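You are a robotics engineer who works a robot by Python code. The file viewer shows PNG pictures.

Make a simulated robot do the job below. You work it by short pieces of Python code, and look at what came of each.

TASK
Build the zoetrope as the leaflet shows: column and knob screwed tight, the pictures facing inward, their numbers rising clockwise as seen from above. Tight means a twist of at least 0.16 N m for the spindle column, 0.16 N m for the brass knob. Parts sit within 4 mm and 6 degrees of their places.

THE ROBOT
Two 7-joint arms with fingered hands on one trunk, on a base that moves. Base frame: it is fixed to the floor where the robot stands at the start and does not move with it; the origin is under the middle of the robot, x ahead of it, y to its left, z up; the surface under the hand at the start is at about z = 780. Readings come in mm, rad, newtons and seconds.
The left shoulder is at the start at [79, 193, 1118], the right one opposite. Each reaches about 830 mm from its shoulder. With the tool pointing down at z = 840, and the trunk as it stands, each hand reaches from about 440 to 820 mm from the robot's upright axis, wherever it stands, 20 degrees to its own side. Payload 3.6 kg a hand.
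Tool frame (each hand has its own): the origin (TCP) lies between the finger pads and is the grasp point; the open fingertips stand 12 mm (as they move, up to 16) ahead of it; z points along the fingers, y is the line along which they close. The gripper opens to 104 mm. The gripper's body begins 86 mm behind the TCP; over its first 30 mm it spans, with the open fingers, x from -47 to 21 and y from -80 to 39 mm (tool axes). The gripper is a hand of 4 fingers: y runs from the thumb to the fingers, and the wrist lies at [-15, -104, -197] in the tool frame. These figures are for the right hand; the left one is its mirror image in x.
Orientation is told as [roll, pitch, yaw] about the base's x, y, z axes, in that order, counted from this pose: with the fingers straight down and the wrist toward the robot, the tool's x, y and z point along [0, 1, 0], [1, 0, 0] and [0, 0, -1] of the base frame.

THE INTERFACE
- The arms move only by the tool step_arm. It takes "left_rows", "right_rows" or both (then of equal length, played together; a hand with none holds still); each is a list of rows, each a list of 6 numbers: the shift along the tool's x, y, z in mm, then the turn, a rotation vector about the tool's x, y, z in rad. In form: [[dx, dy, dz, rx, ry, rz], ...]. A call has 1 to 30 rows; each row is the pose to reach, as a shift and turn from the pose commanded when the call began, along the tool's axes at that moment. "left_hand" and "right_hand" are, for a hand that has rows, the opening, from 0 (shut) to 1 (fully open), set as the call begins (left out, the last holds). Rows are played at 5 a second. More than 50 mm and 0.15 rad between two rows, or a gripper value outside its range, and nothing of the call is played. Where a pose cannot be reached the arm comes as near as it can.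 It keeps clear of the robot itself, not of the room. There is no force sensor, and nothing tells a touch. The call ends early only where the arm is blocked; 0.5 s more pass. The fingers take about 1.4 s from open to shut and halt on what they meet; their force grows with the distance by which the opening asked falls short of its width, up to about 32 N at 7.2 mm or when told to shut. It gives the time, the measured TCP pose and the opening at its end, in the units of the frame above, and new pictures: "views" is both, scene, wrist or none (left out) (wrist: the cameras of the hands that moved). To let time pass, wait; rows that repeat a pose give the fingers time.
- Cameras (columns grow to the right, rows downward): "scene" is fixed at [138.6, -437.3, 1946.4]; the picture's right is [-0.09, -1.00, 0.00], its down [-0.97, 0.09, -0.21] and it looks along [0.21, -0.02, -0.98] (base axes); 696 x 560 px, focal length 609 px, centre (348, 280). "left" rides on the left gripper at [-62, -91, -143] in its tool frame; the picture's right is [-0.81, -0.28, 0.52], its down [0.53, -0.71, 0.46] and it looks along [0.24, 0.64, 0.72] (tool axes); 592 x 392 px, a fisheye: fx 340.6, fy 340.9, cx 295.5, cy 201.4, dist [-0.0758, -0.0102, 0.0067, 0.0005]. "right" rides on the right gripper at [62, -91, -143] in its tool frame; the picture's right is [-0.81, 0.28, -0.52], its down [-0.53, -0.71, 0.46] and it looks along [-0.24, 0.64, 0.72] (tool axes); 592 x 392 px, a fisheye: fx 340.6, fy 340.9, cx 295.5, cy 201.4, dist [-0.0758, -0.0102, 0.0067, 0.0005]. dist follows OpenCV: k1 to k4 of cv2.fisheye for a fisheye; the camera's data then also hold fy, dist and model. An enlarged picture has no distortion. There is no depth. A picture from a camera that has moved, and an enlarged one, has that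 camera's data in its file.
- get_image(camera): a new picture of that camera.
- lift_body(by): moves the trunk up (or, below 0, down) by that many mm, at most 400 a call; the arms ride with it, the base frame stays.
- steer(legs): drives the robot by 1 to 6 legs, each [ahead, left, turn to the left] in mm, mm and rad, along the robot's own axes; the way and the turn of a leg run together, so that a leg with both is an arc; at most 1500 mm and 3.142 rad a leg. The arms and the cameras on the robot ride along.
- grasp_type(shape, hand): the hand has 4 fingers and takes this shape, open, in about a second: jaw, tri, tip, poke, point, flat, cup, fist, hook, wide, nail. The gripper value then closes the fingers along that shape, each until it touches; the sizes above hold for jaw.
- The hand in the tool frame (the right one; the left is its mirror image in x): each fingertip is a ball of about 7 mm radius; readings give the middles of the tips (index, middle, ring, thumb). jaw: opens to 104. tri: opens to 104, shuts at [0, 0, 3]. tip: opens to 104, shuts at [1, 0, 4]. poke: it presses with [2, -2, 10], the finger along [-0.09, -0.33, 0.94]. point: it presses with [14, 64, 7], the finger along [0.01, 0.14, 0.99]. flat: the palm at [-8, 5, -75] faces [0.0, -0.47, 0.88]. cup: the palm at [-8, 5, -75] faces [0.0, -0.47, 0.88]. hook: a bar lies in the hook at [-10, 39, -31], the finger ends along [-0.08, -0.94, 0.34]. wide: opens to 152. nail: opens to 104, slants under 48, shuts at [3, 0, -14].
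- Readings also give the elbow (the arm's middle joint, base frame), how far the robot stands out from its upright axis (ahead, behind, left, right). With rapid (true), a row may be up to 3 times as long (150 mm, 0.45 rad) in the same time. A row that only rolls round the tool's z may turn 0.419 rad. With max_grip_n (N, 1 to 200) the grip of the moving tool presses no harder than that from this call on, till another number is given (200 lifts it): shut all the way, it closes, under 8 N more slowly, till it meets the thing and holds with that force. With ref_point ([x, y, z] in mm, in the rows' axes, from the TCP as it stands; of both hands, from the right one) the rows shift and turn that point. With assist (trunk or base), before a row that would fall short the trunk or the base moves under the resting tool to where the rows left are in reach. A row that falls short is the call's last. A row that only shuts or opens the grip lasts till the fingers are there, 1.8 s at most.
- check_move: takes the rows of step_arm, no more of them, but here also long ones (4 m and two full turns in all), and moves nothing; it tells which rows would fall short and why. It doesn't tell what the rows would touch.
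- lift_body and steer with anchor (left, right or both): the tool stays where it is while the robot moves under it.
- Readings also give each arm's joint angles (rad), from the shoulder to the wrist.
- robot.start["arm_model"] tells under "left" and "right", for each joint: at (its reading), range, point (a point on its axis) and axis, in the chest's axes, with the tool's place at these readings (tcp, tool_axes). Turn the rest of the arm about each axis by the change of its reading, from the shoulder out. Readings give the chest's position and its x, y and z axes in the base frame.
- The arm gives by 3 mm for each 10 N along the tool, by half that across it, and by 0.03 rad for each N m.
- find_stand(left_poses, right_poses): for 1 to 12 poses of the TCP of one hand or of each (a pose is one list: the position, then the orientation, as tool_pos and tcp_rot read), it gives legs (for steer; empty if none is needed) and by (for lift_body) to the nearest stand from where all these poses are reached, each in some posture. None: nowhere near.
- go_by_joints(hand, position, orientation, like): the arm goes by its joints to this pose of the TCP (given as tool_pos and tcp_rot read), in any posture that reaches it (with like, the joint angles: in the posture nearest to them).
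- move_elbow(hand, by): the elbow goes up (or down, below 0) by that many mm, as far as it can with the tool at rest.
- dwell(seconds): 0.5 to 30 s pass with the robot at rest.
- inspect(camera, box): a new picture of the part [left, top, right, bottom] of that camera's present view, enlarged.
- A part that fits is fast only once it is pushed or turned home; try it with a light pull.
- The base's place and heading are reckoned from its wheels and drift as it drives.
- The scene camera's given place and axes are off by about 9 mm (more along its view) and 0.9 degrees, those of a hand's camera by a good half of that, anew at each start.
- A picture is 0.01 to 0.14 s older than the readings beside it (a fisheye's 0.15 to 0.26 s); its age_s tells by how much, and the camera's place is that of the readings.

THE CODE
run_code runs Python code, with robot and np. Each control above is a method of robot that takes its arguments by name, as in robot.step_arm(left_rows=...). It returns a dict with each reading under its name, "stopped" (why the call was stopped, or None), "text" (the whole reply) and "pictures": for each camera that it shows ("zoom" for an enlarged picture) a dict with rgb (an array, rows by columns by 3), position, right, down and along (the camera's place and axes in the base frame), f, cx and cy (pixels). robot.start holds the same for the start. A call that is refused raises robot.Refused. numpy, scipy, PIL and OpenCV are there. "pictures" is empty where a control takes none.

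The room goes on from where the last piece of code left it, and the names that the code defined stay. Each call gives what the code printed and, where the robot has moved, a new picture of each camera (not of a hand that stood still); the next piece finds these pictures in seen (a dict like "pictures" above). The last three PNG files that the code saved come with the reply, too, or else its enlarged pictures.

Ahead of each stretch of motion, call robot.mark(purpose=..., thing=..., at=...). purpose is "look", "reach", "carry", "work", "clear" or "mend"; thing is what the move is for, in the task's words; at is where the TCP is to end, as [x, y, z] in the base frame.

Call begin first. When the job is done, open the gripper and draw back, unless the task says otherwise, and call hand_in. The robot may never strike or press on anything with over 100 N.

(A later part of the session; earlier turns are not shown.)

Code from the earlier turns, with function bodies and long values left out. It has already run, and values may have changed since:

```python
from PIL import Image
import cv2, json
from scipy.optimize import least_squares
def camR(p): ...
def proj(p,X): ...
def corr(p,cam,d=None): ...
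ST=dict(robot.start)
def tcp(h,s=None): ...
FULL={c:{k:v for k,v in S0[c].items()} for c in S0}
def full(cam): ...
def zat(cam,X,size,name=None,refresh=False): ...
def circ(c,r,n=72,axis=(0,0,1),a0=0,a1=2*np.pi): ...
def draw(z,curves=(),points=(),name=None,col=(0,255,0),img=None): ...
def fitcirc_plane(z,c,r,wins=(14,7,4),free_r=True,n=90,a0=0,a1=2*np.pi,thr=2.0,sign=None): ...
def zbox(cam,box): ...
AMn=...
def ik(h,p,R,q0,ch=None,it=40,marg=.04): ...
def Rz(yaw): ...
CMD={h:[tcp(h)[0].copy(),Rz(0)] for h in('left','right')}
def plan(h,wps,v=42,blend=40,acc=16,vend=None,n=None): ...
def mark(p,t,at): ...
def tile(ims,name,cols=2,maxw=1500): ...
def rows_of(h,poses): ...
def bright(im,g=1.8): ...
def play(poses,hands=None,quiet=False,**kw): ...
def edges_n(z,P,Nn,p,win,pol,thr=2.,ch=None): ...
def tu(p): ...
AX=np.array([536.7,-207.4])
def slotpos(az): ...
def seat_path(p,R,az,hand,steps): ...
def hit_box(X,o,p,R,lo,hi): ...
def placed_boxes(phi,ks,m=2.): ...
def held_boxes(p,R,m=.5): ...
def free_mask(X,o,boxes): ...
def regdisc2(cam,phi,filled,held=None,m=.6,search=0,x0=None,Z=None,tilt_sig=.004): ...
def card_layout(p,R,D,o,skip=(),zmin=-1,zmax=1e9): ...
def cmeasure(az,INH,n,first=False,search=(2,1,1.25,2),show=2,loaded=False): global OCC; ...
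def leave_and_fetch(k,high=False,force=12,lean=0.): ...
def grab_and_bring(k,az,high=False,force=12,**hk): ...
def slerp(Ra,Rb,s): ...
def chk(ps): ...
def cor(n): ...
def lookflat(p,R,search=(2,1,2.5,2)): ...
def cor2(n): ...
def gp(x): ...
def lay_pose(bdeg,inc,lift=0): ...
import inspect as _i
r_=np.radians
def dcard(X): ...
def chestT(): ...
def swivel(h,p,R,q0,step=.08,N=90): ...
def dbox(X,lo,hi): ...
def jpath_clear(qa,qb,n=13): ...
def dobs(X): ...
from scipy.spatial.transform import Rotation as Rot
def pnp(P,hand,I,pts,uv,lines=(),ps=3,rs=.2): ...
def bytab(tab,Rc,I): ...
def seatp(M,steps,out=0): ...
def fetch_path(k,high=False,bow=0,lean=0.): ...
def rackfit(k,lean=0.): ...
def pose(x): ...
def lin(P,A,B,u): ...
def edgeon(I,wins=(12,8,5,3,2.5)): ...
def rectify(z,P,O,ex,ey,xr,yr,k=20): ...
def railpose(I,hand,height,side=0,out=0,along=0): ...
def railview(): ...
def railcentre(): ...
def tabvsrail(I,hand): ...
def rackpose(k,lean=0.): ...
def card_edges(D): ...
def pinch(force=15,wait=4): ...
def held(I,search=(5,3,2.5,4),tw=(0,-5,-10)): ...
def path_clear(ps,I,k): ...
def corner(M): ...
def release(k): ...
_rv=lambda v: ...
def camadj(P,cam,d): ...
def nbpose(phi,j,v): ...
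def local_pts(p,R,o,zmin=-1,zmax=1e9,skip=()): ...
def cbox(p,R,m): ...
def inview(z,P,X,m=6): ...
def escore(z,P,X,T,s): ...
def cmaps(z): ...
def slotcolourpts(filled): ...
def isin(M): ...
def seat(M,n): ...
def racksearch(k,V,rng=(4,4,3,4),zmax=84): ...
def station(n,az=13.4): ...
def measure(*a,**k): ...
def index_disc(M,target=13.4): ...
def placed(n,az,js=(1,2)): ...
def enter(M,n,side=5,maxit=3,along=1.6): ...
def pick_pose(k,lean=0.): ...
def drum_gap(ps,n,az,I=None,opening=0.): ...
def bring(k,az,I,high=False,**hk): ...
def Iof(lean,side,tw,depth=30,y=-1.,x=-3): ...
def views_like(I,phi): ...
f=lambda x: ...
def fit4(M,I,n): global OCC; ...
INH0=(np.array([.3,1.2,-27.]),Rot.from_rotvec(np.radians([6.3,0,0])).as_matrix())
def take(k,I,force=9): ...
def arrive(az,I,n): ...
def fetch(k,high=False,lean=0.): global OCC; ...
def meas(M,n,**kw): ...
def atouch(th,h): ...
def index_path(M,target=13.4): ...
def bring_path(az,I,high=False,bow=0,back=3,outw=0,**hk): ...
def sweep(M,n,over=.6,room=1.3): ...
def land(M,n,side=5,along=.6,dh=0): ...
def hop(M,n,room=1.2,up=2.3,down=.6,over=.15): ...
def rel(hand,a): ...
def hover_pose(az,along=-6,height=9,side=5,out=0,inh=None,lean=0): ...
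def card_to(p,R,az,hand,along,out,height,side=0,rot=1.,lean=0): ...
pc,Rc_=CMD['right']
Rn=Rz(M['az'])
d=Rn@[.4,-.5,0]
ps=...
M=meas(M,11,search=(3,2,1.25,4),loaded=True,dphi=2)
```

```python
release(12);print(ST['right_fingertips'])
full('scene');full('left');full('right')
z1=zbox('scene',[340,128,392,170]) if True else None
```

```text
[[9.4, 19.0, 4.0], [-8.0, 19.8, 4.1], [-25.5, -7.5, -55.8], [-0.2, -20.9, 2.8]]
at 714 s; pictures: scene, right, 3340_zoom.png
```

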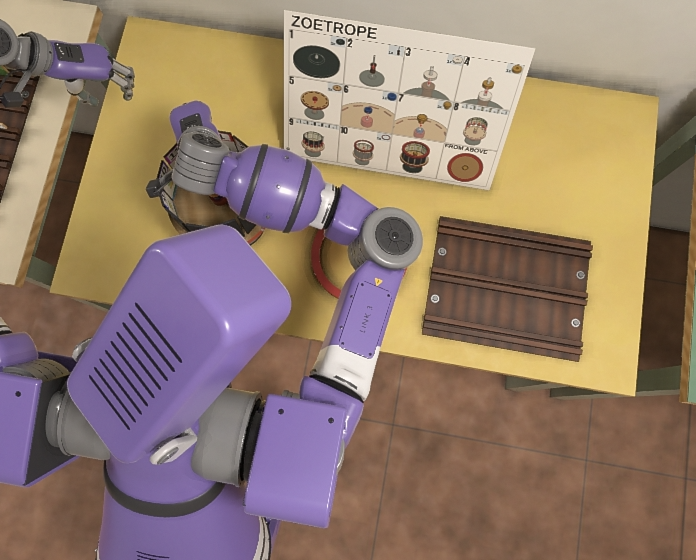

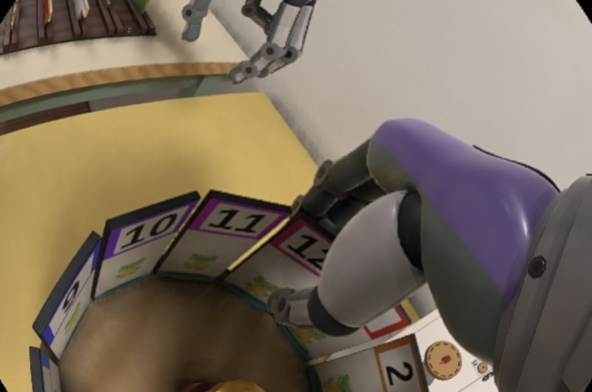

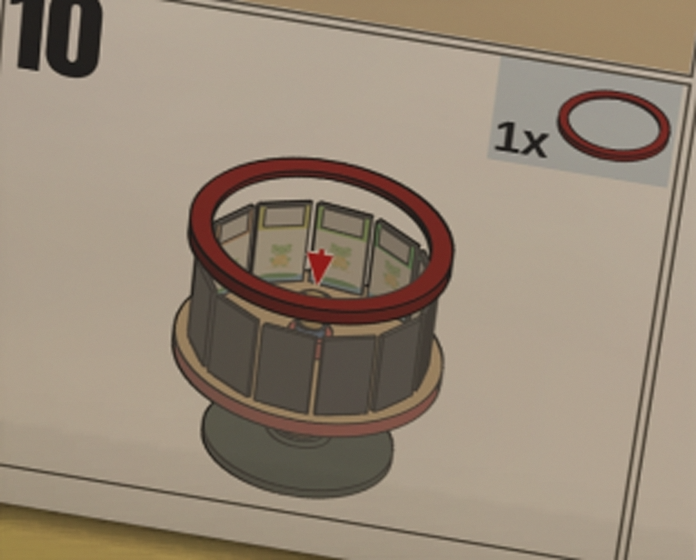

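```python
za=zbox('scene',[392,134,440,178]);zb=zbox('scene',[440,146,490,190]);zc=zbox('scene',[305,225,345,300])
RC=np.array([439,-456,787.])
print(proj(corr(FULL['left'],'left'),RC),proj(corr(FULL['right'],'right'),RC))
Image.fromarray(FULL['left']['rgb']).save('l.png')
tile([bright(za['rgb'],1.3),bright(zb['rgb'],1.3),bright(zc['rgb'],1.3)],'t')
```

```text
[469.44   4.1 ] [301.57 563.97]
at 714 s; pictures: l.png, t.png
```

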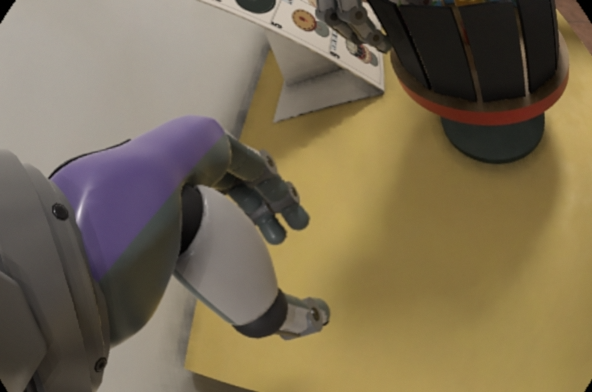

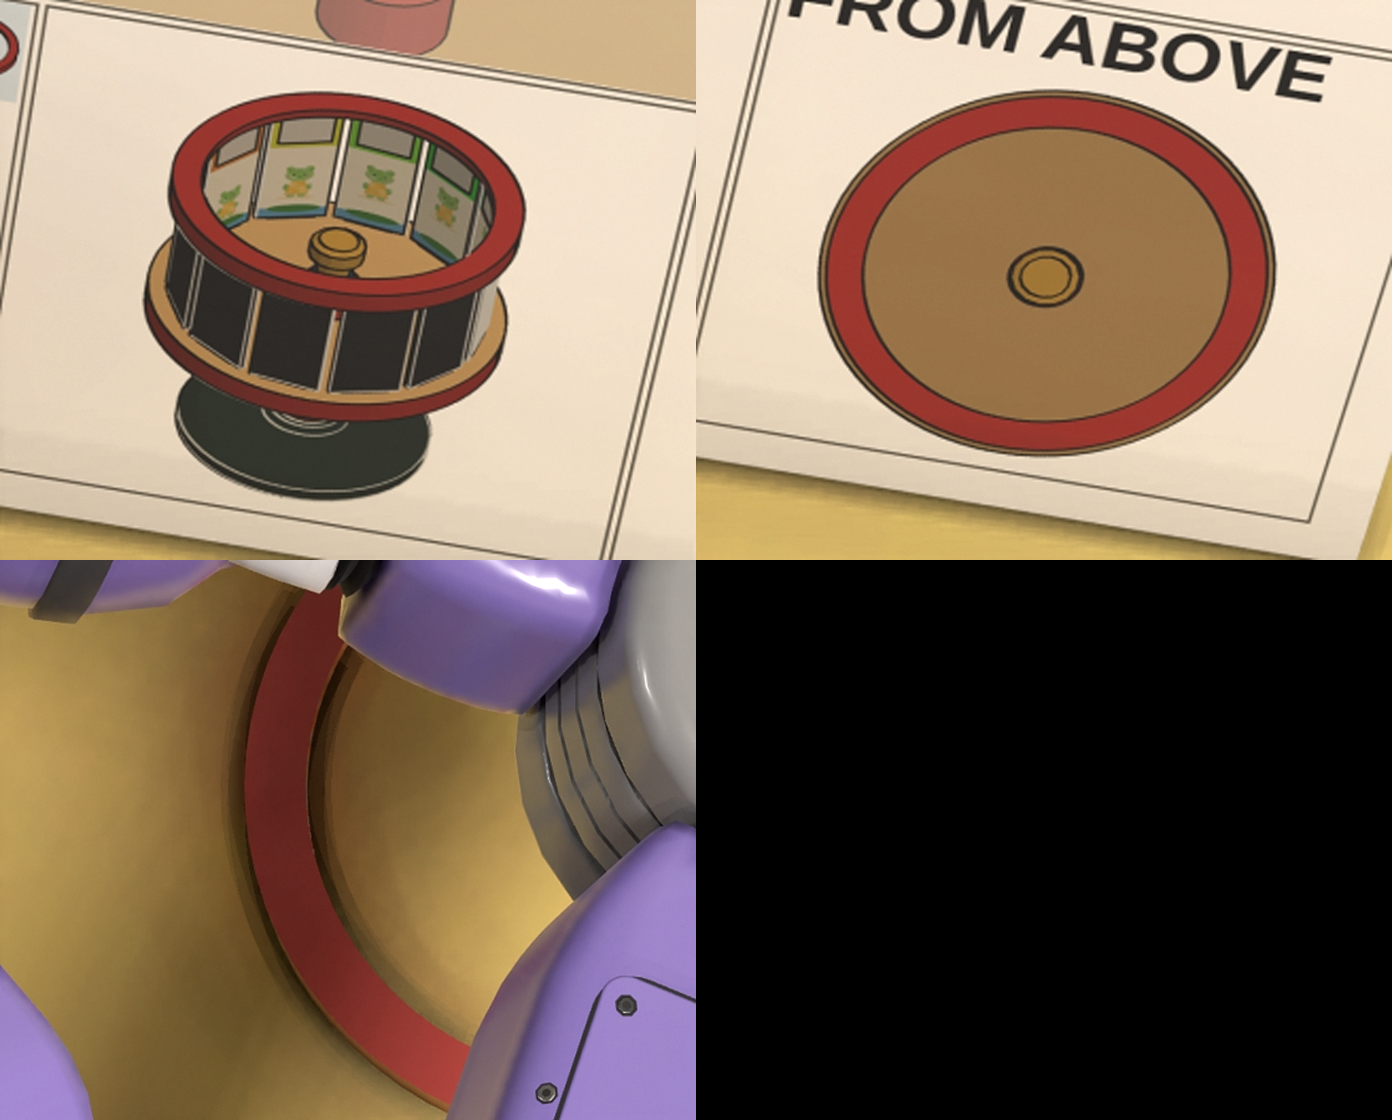

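```python
zl=zbox('left',[370,0,592,147]);zs=zat('scene',np.r_[AX,950],260)
zr=zbox('right',[0,150,366,392])
tile([bright(zl['rgb'],1.6),bright(zs['rgb'],1.3),bright(zr['rgb'],1.3)],'t')
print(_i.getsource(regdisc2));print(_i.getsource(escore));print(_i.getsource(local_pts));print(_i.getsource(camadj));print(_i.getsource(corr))
```

```text
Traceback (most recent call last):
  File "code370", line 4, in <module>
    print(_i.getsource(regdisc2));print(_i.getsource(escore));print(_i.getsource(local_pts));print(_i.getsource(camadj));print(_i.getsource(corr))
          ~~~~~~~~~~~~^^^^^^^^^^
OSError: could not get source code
at 714 s; pictures: t.png
```

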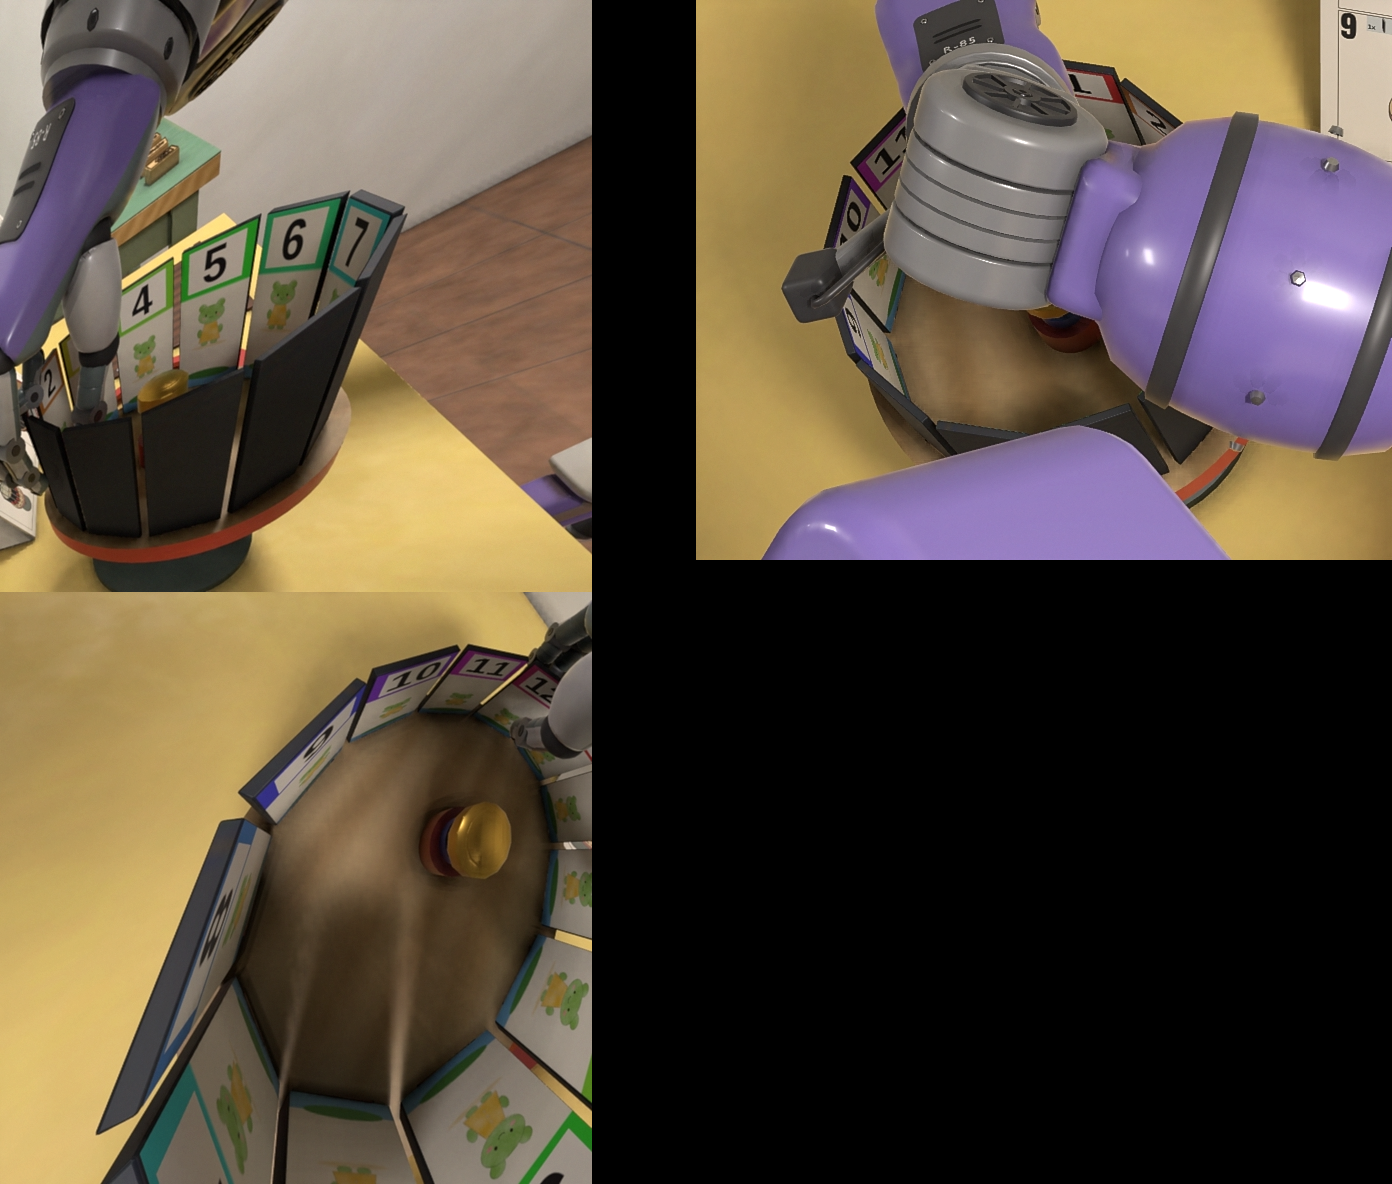

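```python
def hidden(X,o,az,skip,LE=None):
    """points X hidden from o by the other cards"""
    h=np.zeros(len(X),bool)
    for j in range(12):
        if j==skip: continue
        p,R=nbpose(az,j,np.r_[0,0,0,r_(LE[j]) if LE is not None else 0,0,0]);a=R.T@(o-p);B=(X-p)@R
        for y in(-2,2):
            t=(y-a[1])/(B[:,1]-a[1]+1e-12);Q=a+t[:,None]*(B-a);h|=(t>0)&(t<1)&(abs(Q[:,0])<21)&(Q[:,2]>-1.5)&(Q[:,2]<90)
    return h
def drumviews(cams,size=250):
    V=[]
    for c in cams:
        full(c);z=zat(c,np.r_[AX,950],size);P=corr(z,c);V.append((z,camadj(P,c,np.zeros(6)) if c=='left' else P))
    return V
def leans(az,V,zmax=45,LE0=None,s=1.5):
    out=np.zeros(12);conf=[];LS=np.arange(-5.5,5.6,.15)
    for j in range(12):
        p0,Rj=nbpose(az,j,np.zeros(6));S=np.zeros(len(LS))
        for z,P in V:
            X,N,T=local_pts(p0,Rj,P['position'],zmax=zmax,skip=('tabside',))
            if not len(X): continue
            k=~hidden(p0+X@Rj.T,P['position'],az,j,LE0);X,T=X[k],T[k]
            if len(X)<3: continue
            for i,l in enumerate(LS):
                p,R=nbpose(az,j,np.r_[0,0,0,r_(l),0,0]);S[i]+=escore(z,P,p+X@R.T,T@R.T,s)
        out[j]=LS[S.argmax()];conf.append(round((S.max()-np.median(S))/max(S.max(),1e-9),2))
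    return out,conf
def drumdraw(z,P,az,LE,g=1.4):
    im=np.ascontiguousarray(bright(z['rgb'],g))
    for j in range(12):
        p,R=nbpose(az,j,np.r_[0,0,0,r_(LE[j]),0,0]);Q=p+np.array([[-19.7,-2,0],[19.7,-2,0],[19.7,2,0],[-19.7,2,0]])@R.T
        c=(Q-P['position'])@camR(P)
        if c[:,2].min()>10: cv2.polylines(im,[np.int32(np.round(proj(P,Q)*16))],True,(0,255,0),1,cv2.LINE_AA,4)
    return im
V=drumviews(('left','scene'))
for a in(15,15.5,16,16.5):
    LE,cf=leans(r_(a),V[:1]);print(a,LE.round(1),cf)
LE2,cf=leans(r_(16),V[1:]);print('scene',LE2.round(1),cf)
LE,cf=leans(r_(16),V[:1])
tile([drumdraw(*V[0],r_(16),LE),drumdraw(*V[1],r_(16),np.zeros(12))],'t')
```

```text
15 [ 0.5 -1.9 -1.7  0.5 -1.3  0.1  1.   2.9  1.7  3.5  0.5 -4.7] [np.float64(0.29), np.float64(0.22), np.float64(0.19), np.float64(0.37), np.float64(0.44), np.float64(0.25), np.float64(0.14), np.float64(0.06), np.float64(0.1), np.float64(0.15), np.float64(0.09), np.float64(0.18)]
15.5 [ 0.5 -1.  -1.4  0.1 -0.4  0.1  0.5  2.9  2.2  4.7  0.1 -4.9] [np.float64(0.33), np.float64(0.26), np.float64(0.15), np.float64(0.39), np.float64(0.46), np.float64(0.27), np.float64(0.14), np.float64(0.06), np.float64(0.05), np.float64(0.14), np.float64(0.1), np.float64(0.2)]
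16 [ 0.7  0.7 -1.6 -0.8 -0.5  0.4  0.5 -1.7  2.3  1.1 -0.2 -4.7] [np.float64(0.32), np.float64(0.26), np.float64(0.17), np.float64(0.41), np.float64(0.46), np.float64(0.27), np.float64(0.11), np.float64(0.07), np.float64(0.11), np.float64(0.09), np.float64(0.09), np.float64(0.12)]
16.5 [ 0.7  0.8 -1.6 -1.1 -0.7 -0.1 -0.2  0.2  2.3  2.   0.1 -4.9] [np.float64(0.33), np.float64(0.23), np.float64(0.2), np.float64(0.42), np.float64(0.46), np.float64(0.27), np.float64(0.17), np.float64(0.12), np.float64(0.08), np.float64(0.03), np.float64(0.09), np.float64(0.14)]
scene [ 2.9  1.   0.7  0.1 -0.8 -1.6 -1.6  3.2 -1.4 -0.8 -1.7  2.2] [np.float64(0.11), np.float64(0.27), np.float64(0.22), np.float64(0.35), np.float64(0.56), np.float64(0.57), np.float64(0.58), np.float64(0.25), np.float64(0.55), np.float64(0.16), np.float64(0.34), np.float64(0.3)]
at 714 s; pictures: t.png
```

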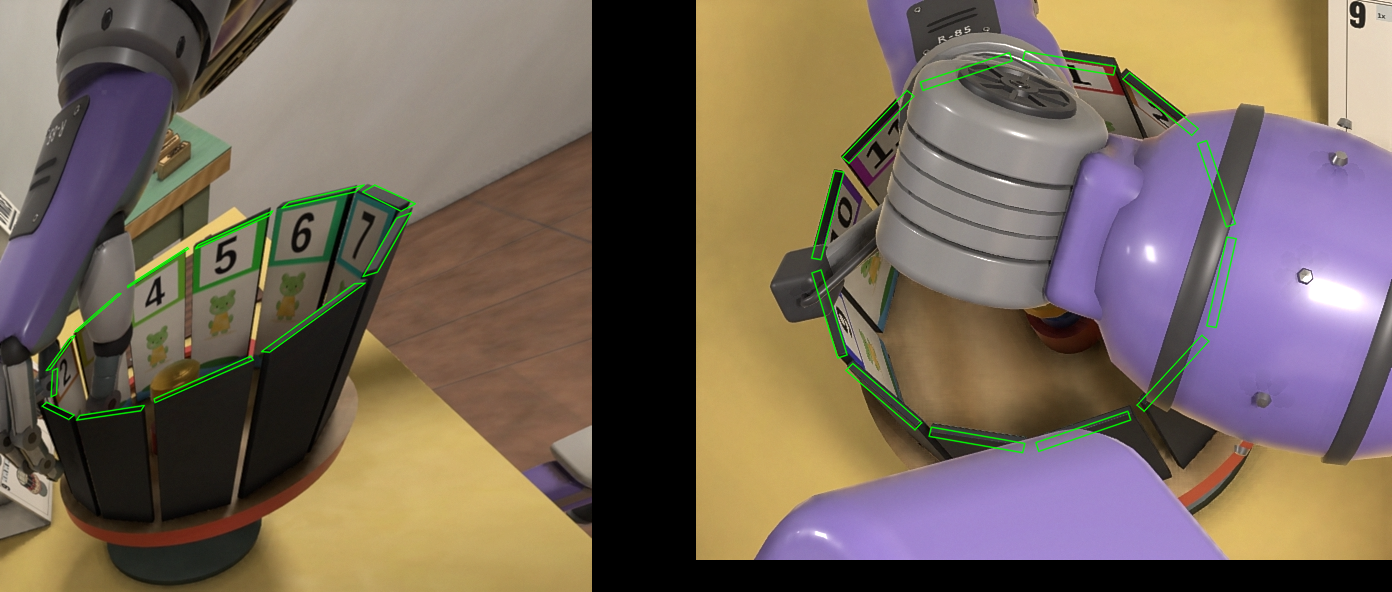

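```python
AZ=r_(16);a4=AZ+r_(240);p4=slotpos(a4)
p_,R_=CMD['right'];Rh4=Rz(a4+np.pi)@INH0[1].T
print(INH0[0],np.degrees(Rot.from_matrix(INH0[1]).as_rotvec()))
H4=np.r_[p4[:2],1022]
ps=plan('right',[(np.r_[p_[:2],1026],R_),(H4,Rh4)],v=40,acc=14,blend=[18],vend=5);print(len(ps),chk(ps),drum_gap(ps,12,AZ,None,opening=13))
r=robot.check_move(right_rows=rows_of('right',ps));print(r['text'])
print(robot.start['arm_model']['right'])
```

```text
[  0.3   1.2 -27. ] [6.3 0.  0. ]
13 every row is in reach (np.float64(6.3), 'row 1 of 13, neighbour 12')
every row is in reach
right fingertips at the last pose, as now bent (base frame): [[512.0, -268.0, 1020.0], [529.0, -271.0, 1020.0], [537.0, -307.0, 1076.0], [511.0, -309.0, 1017.0]]
{'at': [0.49009, 1.36467, 0.8978, 2.08881, 1.52175, -1.80327, 0.36303], 'range': [[-1.15192, 2.96706], [-0.40143, 2.56563], [-2.56563, 2.56563], [0.03491, 2.51327], [-2.86234, 2.86234], [-2.00713, 2.00713], [-3.00197, 3.00197]], 'point': [[20.0, -124.6, 0.0], [20.0, -192.6, 0.0], [29.0, -284.2, -16.9], [55.6, -502.7, -28.1], [71.6, -497.9, 67.1], [94.5, -430.2, 249.4], [145.7, -430.2, 229.4]], 'axis': [[0.0, -1.0, 0.0], [-0.8823, 0.0, -0.4707], [0.0964, -0.9788, -0.1806], [-0.9771, -0.1276, 0.1703], [0.1171, 0.3456, 0.931], [0.1296, -0.9348, 0.3307], [0.9312, 0.0001, -0.3645]], 'slides': [False, False, False, False, False, False, False], 'tcp': [286.9, -415.2, 136.2], 'tool_axes': [[-0.0001, 1.0, 0.0], [0.8515, 0.0001, 0.5243], [0.5243, 0.0, -0.8515]]}
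at 714 s; pictures: scene
```

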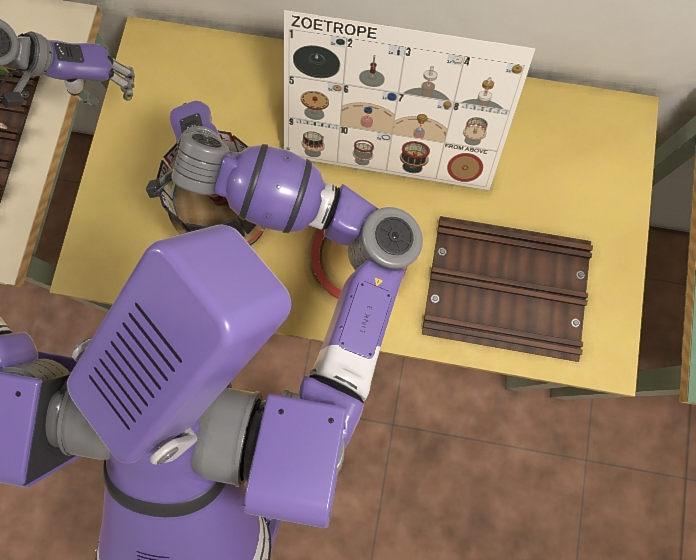

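```python
def jtrace(ps,q=None,h='right'):
    q=np.array(ST[h+'_joint angles']) if q is None else q;out=[]
    for p,R in ps:
        q,ok,P=ik(h,p,R,q);m=AMn[h]['rng'];mg=np.minimum(q-m[:,0],m[:,1]-q);out.append((q.copy(),ok,P[3],mg))
    return out
T=jtrace(ps)
for q,ok,e,mg in T[::3]+T[-1:]: print(q.round(2),ok,e.round(),mg.min().round(2),mg.argmin()+1)
q4=T[-1][0]
for yaw in(0,20,40,60,76):
    g=np.r_[RC[:2]-86*np.array([np.cos(r_(yaw)),np.sin(r_(yaw))]),791]
    pp=[(H4+(g-H4)*s,slerp(Rh4,Rz(r_(yaw)),s)) for s in np.linspace(.1,1,10)]
    T2=jtrace(pp,q4);q,ok,e,mg=T2[-1];print(yaw,g.round(),q.round(2),ok,e.round(),mg.min().round(2),mg.argmin()+1,chk(ps+pp))
```

```text
[ 1.97  0.26 -1.27  1.78  0.85 -1.41  0.89] True [ 384. -485. 1071.] 0.6 6
[ 2.05  0.3  -1.16  1.79  1.03 -1.43  0.74] True [ 380. -498. 1101.] 0.57 6
[ 1.98  0.49 -1.07  1.87  1.32 -1.31  0.29] True [ 348. -550. 1084.] 0.64 4
[ 1.91  0.61 -0.97  1.85  1.66 -1.33 -0.2 ] True [ 322. -578. 1071.] 0.67 4
[ 1.89  0.64 -0.93  1.81  1.81 -1.4  -0.41] True [ 314. -585. 1066.] 0.61 6
[ 1.89  0.64 -0.93  1.81  1.81 -1.4  -0.41] True [ 314. -585. 1066.] 0.61 6
0 [ 353. -456.  791.] [ 1.02  1.48 -1.04  2.47  0.5  -0.88  1.06] False [  62. -670. 1071.] 0.04 4 right hand would fall short: row 21, 22, 23 (row 21: joint 4 at its end (1 is at the shoulder); short by 32.0 mm and 0.14 rad; the last pose is in reach with the trunk moved by 50.0 mm; with assist the robot looks for a place from which the rows are in reach)
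20 [ 358. -485.  791.] [ 1.14  1.63 -1.14  2.41  0.84 -0.57  0.51] True [  40. -670. 1111.] 0.11 4 every row is in reach
40 [ 373. -511.  791.] [ 1.15  1.58 -1.05  2.18  1.61 -0.59 -0.49] True [  49. -671. 1102.] 0.33 4 every row is in reach
60 [ 396. -530.  791.] [ 1.18  1.42 -0.94  1.92  1.91 -0.92 -1.05] True [  81. -671. 1065.] 0.59 4 every row is in reach
76 [ 418. -539.  791.] [ 1.27  1.25 -0.91  1.72  1.93 -1.23 -1.31] True [ 122. -664. 1032.] 0.78 6 every row is in reach
at 714 s; pictures: scene
```

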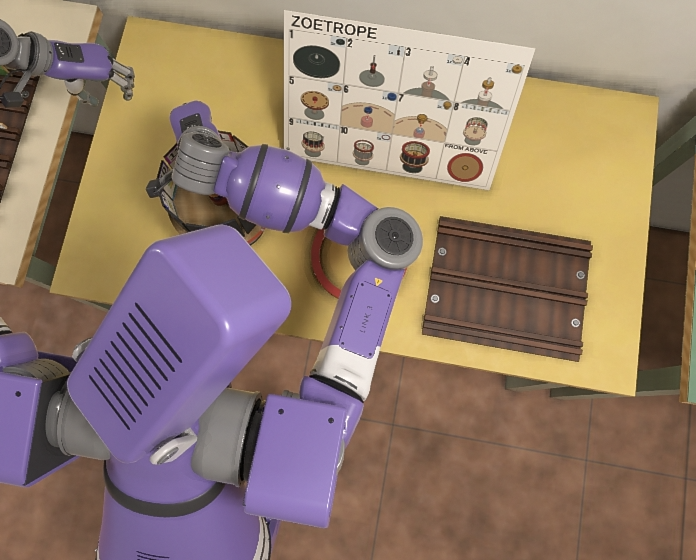

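```python
mark('reach','card 4',H4);play({'right':ps},quiet=True);print(ST['right_elbow'],ST['right_joint angles'])
V=drumviews(('right','left','scene'),size=300)
for i in range(3):
    LE,cf=leans(AZ,V[i:i+1]);print(LE.round(1),np.array(cf))
tile([drumdraw(*v,AZ,np.zeros(12)) for v in V],'t')
```

```text
[315.1, -584.0, 1061.9] [1.885, 0.637, -0.916, 1.815, 1.805, -1.408, -0.41]
[-5.5 -5.5 -1.1  0.7  0.2  1.7  1.9  1.6  0.7  5.5 -5.5 -5.5] [0.24 0.17 0.11 0.09 0.09 0.36 0.43 0.36 0.35 0.28 0.44 0.35]
[-0.2 -0.8  0.8  0.5 -0.7 -0.1 -0.5 -1.3  1.   0.7 -0.4 -0.1] [0.37 0.29 0.15 0.42 0.41 0.31 0.28 0.11 0.07 0.1  0.11 0.15]
[-0.1  0.4  0.2  0.4 -0.4 -0.5 -0.5 -0.1  0.4  2.  -5.5  0.4] [0.35 0.34 0.27 0.35 0.51 0.52 0.48 0.53 0.38 0.31 0.41 0.32]
at 717 s; pictures: scene, right, t.png
```

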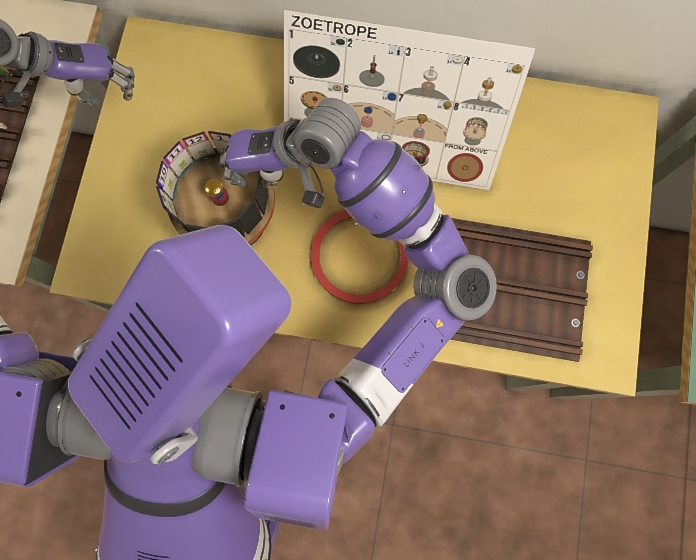

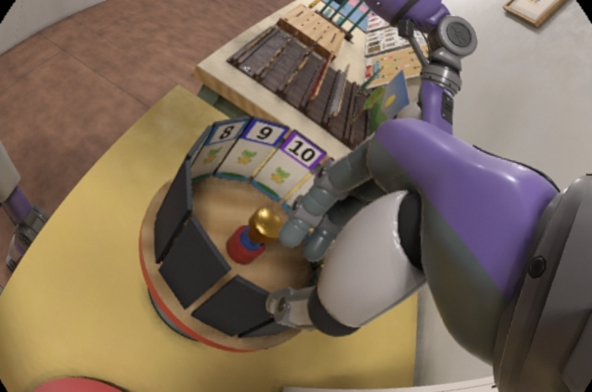

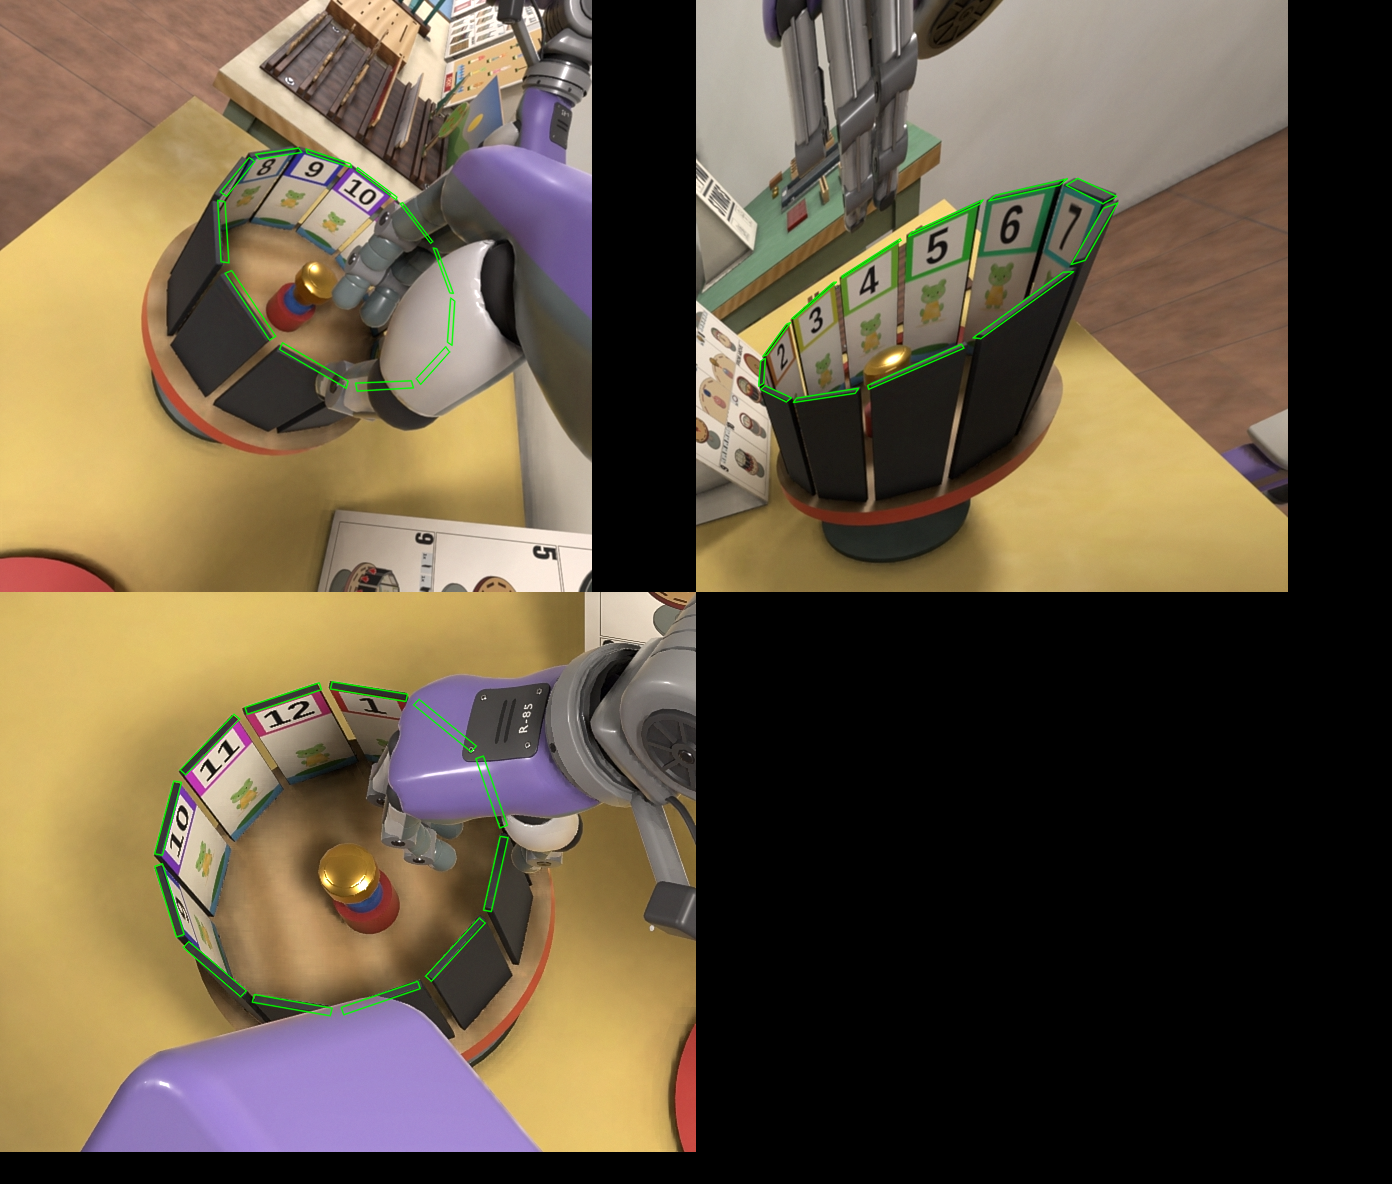

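```python
full('scene');zs=zat('scene',RC,230)
c1,r1,u1=fitcirc_plane(zs,[439,-456,794],95,wins=(10,6,4));c2,r2,u2=fitcirc_plane(zs,[439,-456,794],77,wins=(10,6,4))
print(c1,r1,len(u1),c2,r2,len(u2))
zr=zbox('right',[0,300,140,392])
zr2=zat('right',RC+[40,60,0],150)
tile([draw(zs,[circ(c1,r1),circ(c2,r2)]),bright(zr['rgb'],1.2)],'t')
```

```text
[ 440.1  -455.95  794.  ] 95.41809482747689 61 [ 440.07 -455.78  794.  ] 79.06057050875266 68
at 717 s; pictures: t.png
```

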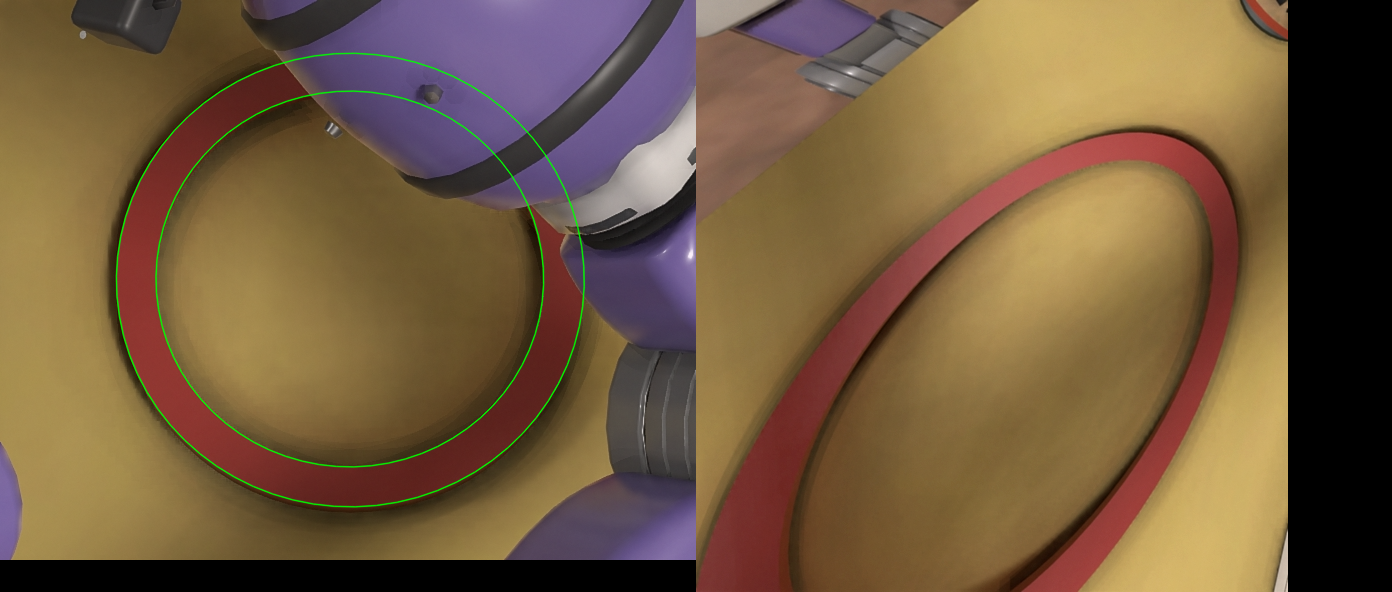

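```python
RC=np.array([440.1,-455.9,794.]);YW=r_(76);uy=np.array([np.cos(YW),np.sin(YW),0])
G=RC-87.2*uy;G[2]=791
hov=G+[0,0,42]
ps=plan('right',[(np.r_[490,-356,1015],slerp(CMD['right'][1],Rz(YW),.3)),(hov+[0,0,25],Rz(YW)),(hov,Rz(YW))],v=46,acc=15,blend=[50,22],vend=6)
print(len(ps),chk(ps),drum_gap(ps,12,AZ,None,opening=20))
mark('reach','ring',G);play({'right':ps},{'right':.36},quiet=True);print(ST['right_fingertips'],ST['right_elbow'])
full('right');za=zat('right',RC,260);zb=zat('right',RC+Rz(YW+.7)[:,1]*82-[0,0,6],60);zc=zat('right',RC-Rz(YW-.55)[:,1]*90-[0,0,6],60)
tile([draw(za,[circ(RC,95.4),circ(RC,79)]),bright(zb['rgb'],1.5),bright(zc['rgb'],1.5)],'t')
```

```text
11 every row is in reach (np.float64(25.0), 'row 2 of 11, neighbour 8')
[[9.1, 26.5, 3.9], [-8.3, 26.2, 3.5], [-25.1, -6.2, -55.6], [0.0, -27.1, 3.5]] [120.0, -665.9, 1042.3]
at 720 s; pictures: scene, right, t.png
```

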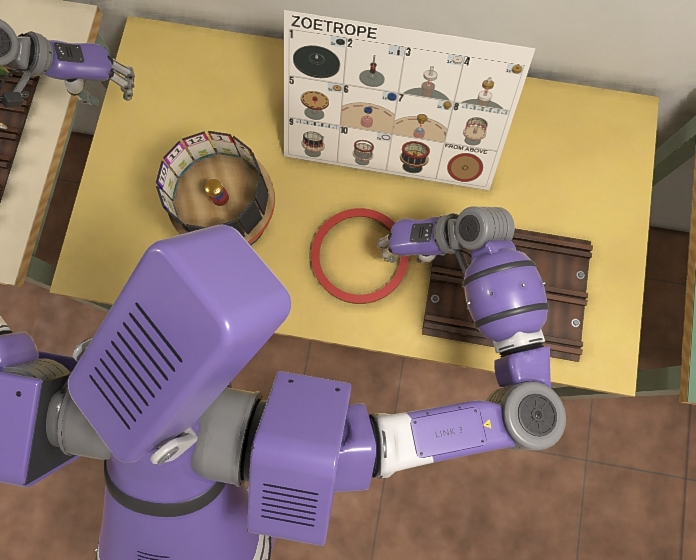

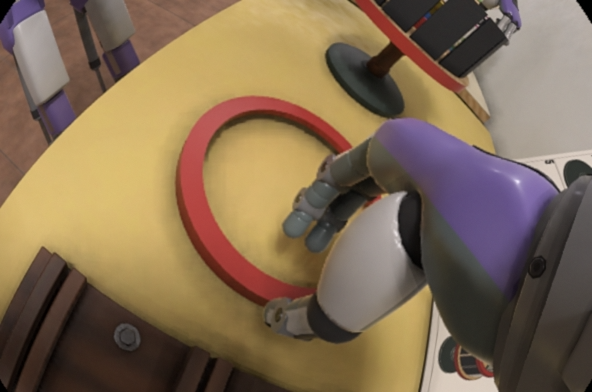

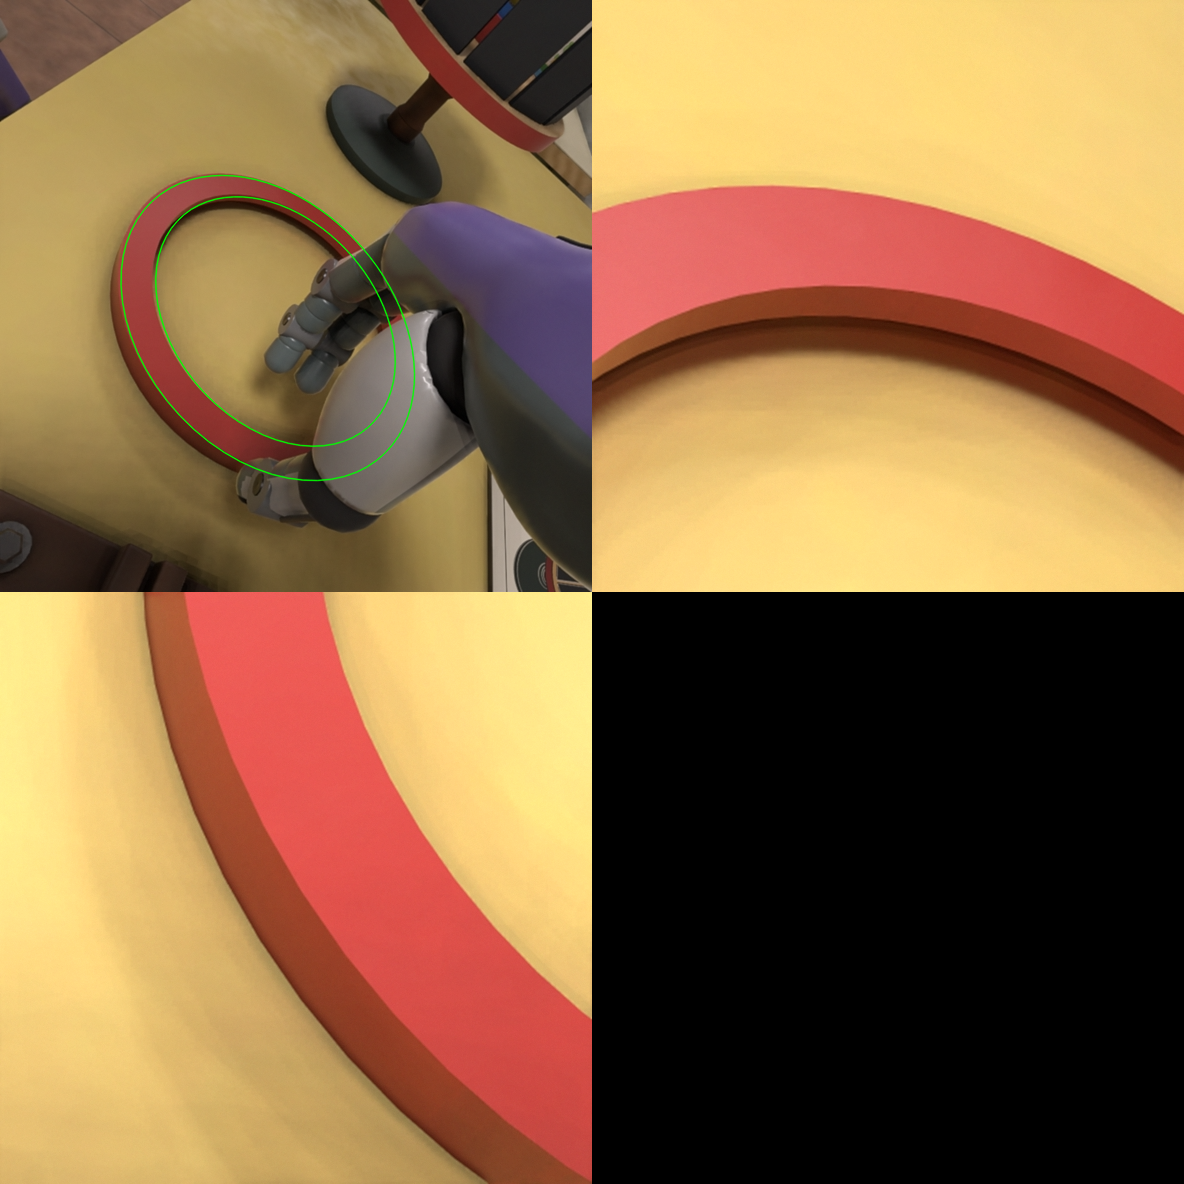

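```python
def ringpts(c,R,r,h,n=120):
    t=np.linspace(0,2*np.pi,n,endpoint=False);N=np.c_[np.cos(t),np.sin(t),0*t]@R.T;T=np.c_[-np.sin(t),np.cos(t),0*t]@R.T
    return c+r*N+h*R[:,2],N,T
def redness(z):
    if '_red' not in z:
        im=z['rgb'].astype(float);z['_red']=(im[...,0]-im[...,1])/(im[...,0]+im[...,1]+20)
    return z['_red']
Zs=[zat('right',RC+Rz(YW+a)[:,1]*87-[0,0,6],85) for a in(.5,1.2,1.9,2.55)]
Ps=[corr(z,'right') for z in Zs]
def curves(x): # cx cy ztop Ri H t Rs
    c=np.array(x[:3]);return [(c,95.4,0,'all'),(c,x[3],0,'all'),(c,95.4,-x[4],'near'),(c,x[3],-x[5],'far'),(c,x[6],-x[4],'far')]
x=np.array([439.5,-455,793,79,13,5,91])
for win in(9,6,4,3):
    obs=[]
    for z,P in zip(Zs,Ps):
        for k,(c,r,h,w) in enumerate(curves(x)):
            X,N,T=ringpts(c,np.eye(3),r,h,240);v=P['position']-X;f=np.sum(v*N,1)/np.linalg.norm(v,axis=1)
            m=np.ones(len(X),bool) if w=='all' else f>.15 if w=='near' else f<-.68
            if k==4 and win>6: continue
            if m.sum()<2: continue
            uv,n,ok,g=edges_n(z,X[m],(N[m]+([0,0,1] if k<2 else [0,0,-1]),T[m]),P,win,0,thr=2)
            obs.append((P,k,np.where(m)[0][ok],uv[ok],n[ok]))
    def res(x):
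        C=curves(x);o=[]
        for P,k,i,uv,n in obs:
            if len(i): o.append(np.sum((np.atleast_2d(proj(P,ringpts(C[k][0],np.eye(3),C[k][1],C[k][2],240)[0][i]))-uv)*n,1))
        return np.concatenate(o+[[(x[6]-91)*.01]])
    s=least_squares(res,x,loss='cauchy',f_scale=.7);x=s.x;print(x.round(2),(abs(s.fun)<1).mean().round(2),len(s.fun))
RX=x.copy()
ims=[draw(z,[circ(c+[0,0,h],r,200) for c,r,h,w in curves(x)],img=bright(z['rgb'],1.3)) for z in Zs[:3]]
V=drumviews(('scene',),size=230);LE,cf=leans(AZ,V);print(LE.round(1),np.array(cf))
tile(ims+[drumdraw(*V[0],AZ,np.zeros(12))],'t')
```

```text
[ 438.71 -454.78  793.5    79.28   15.14    6.08   91.  ] 0.94 484
[ 438.71 -454.77  793.5    79.29   15.15    6.09   91.3 ] 0.95 519
[ 438.71 -454.77  793.5    79.29   15.15    6.08   91.46] 0.97 514
[ 438.71 -454.77  793.5    79.29   15.15    6.08   91.58] 0.98 514
[-0.2  0.2  0.1 -0.1 -0.2 -0.4 -0.5 -0.1  0.4  2.9 -2.6  0.2] [0.41 0.44 0.37 0.44 0.55 0.59 0.53 0.54 0.57 0.5  0.34 0.49]
at 720 s; pictures: t.png
```

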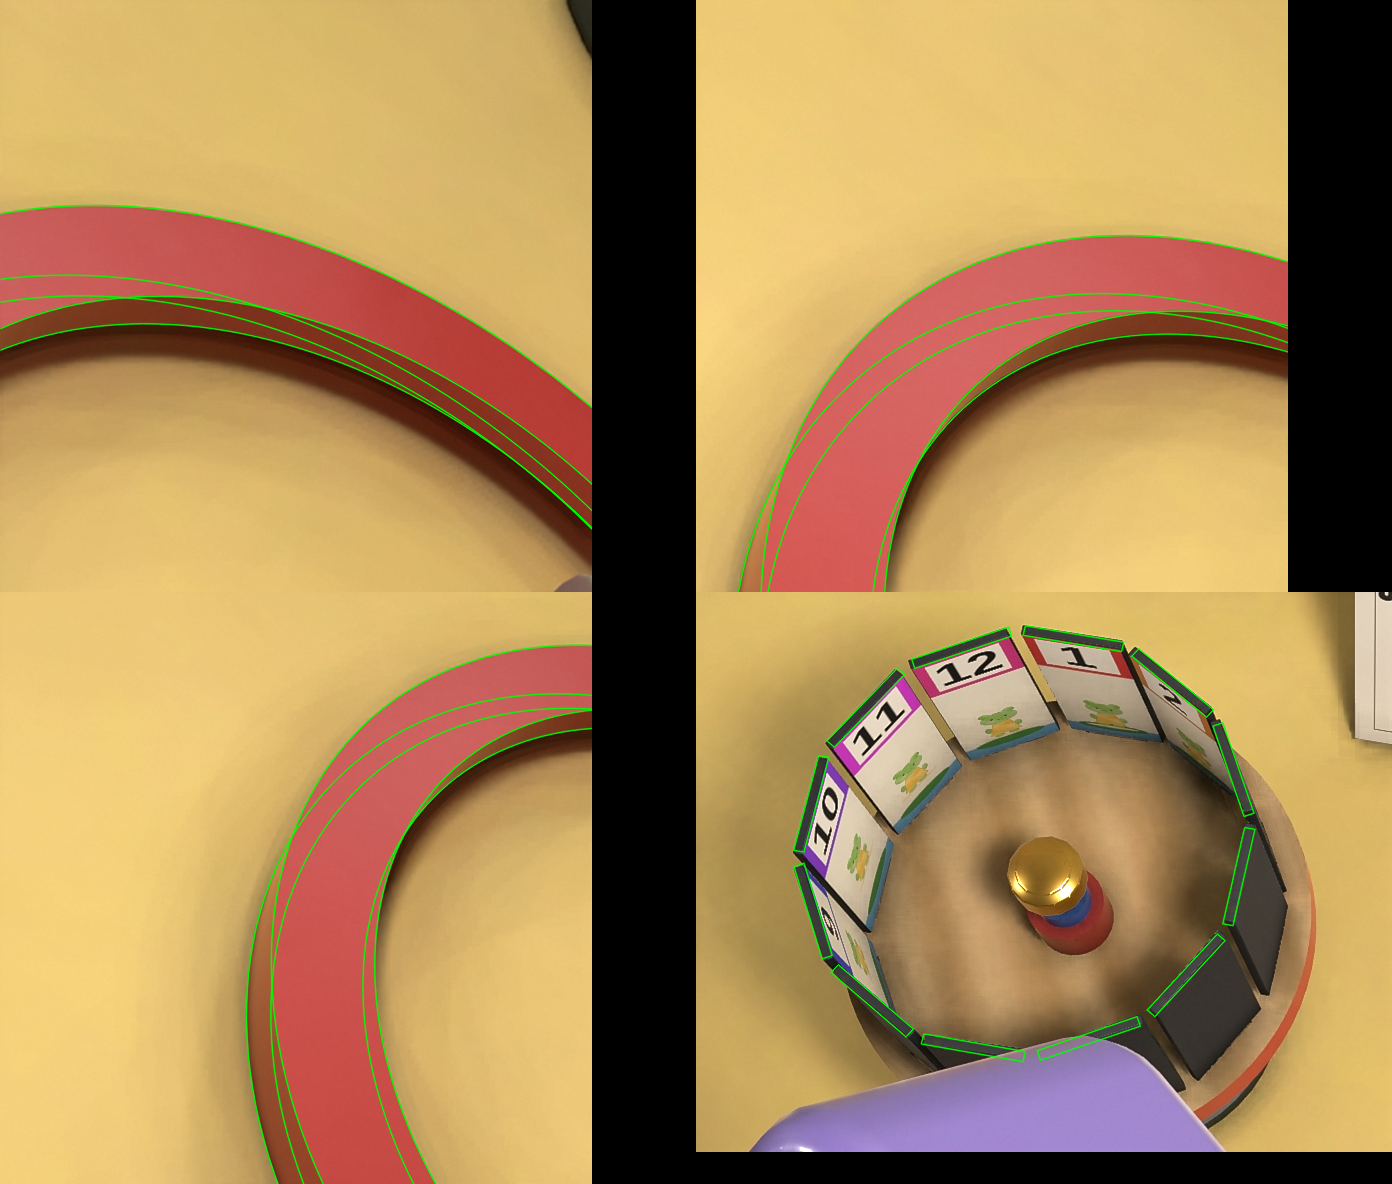

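```python
c=RX[:3]
zb=zat('right',c+Rz(YW+.35)[:,1]*80-[0,0,10],40)
im=(255*(zb['rgb']/255.)**.5).astype(np.uint8)
im2=draw(zb,[circ(c-[0,0,15.15],r,400) for r in(70,75,79.3,85)],img=im.copy())
z2=zat('scene',slotpos(AZ+r_(285))+[0,0,70],80)
tile([im,im2,bright(z2['rgb'],1.8),drumdraw(z2,corr(z2,'scene'),AZ,np.zeros(12),1.8)],'t')
```

```text
at 720 s; pictures: t.png
```

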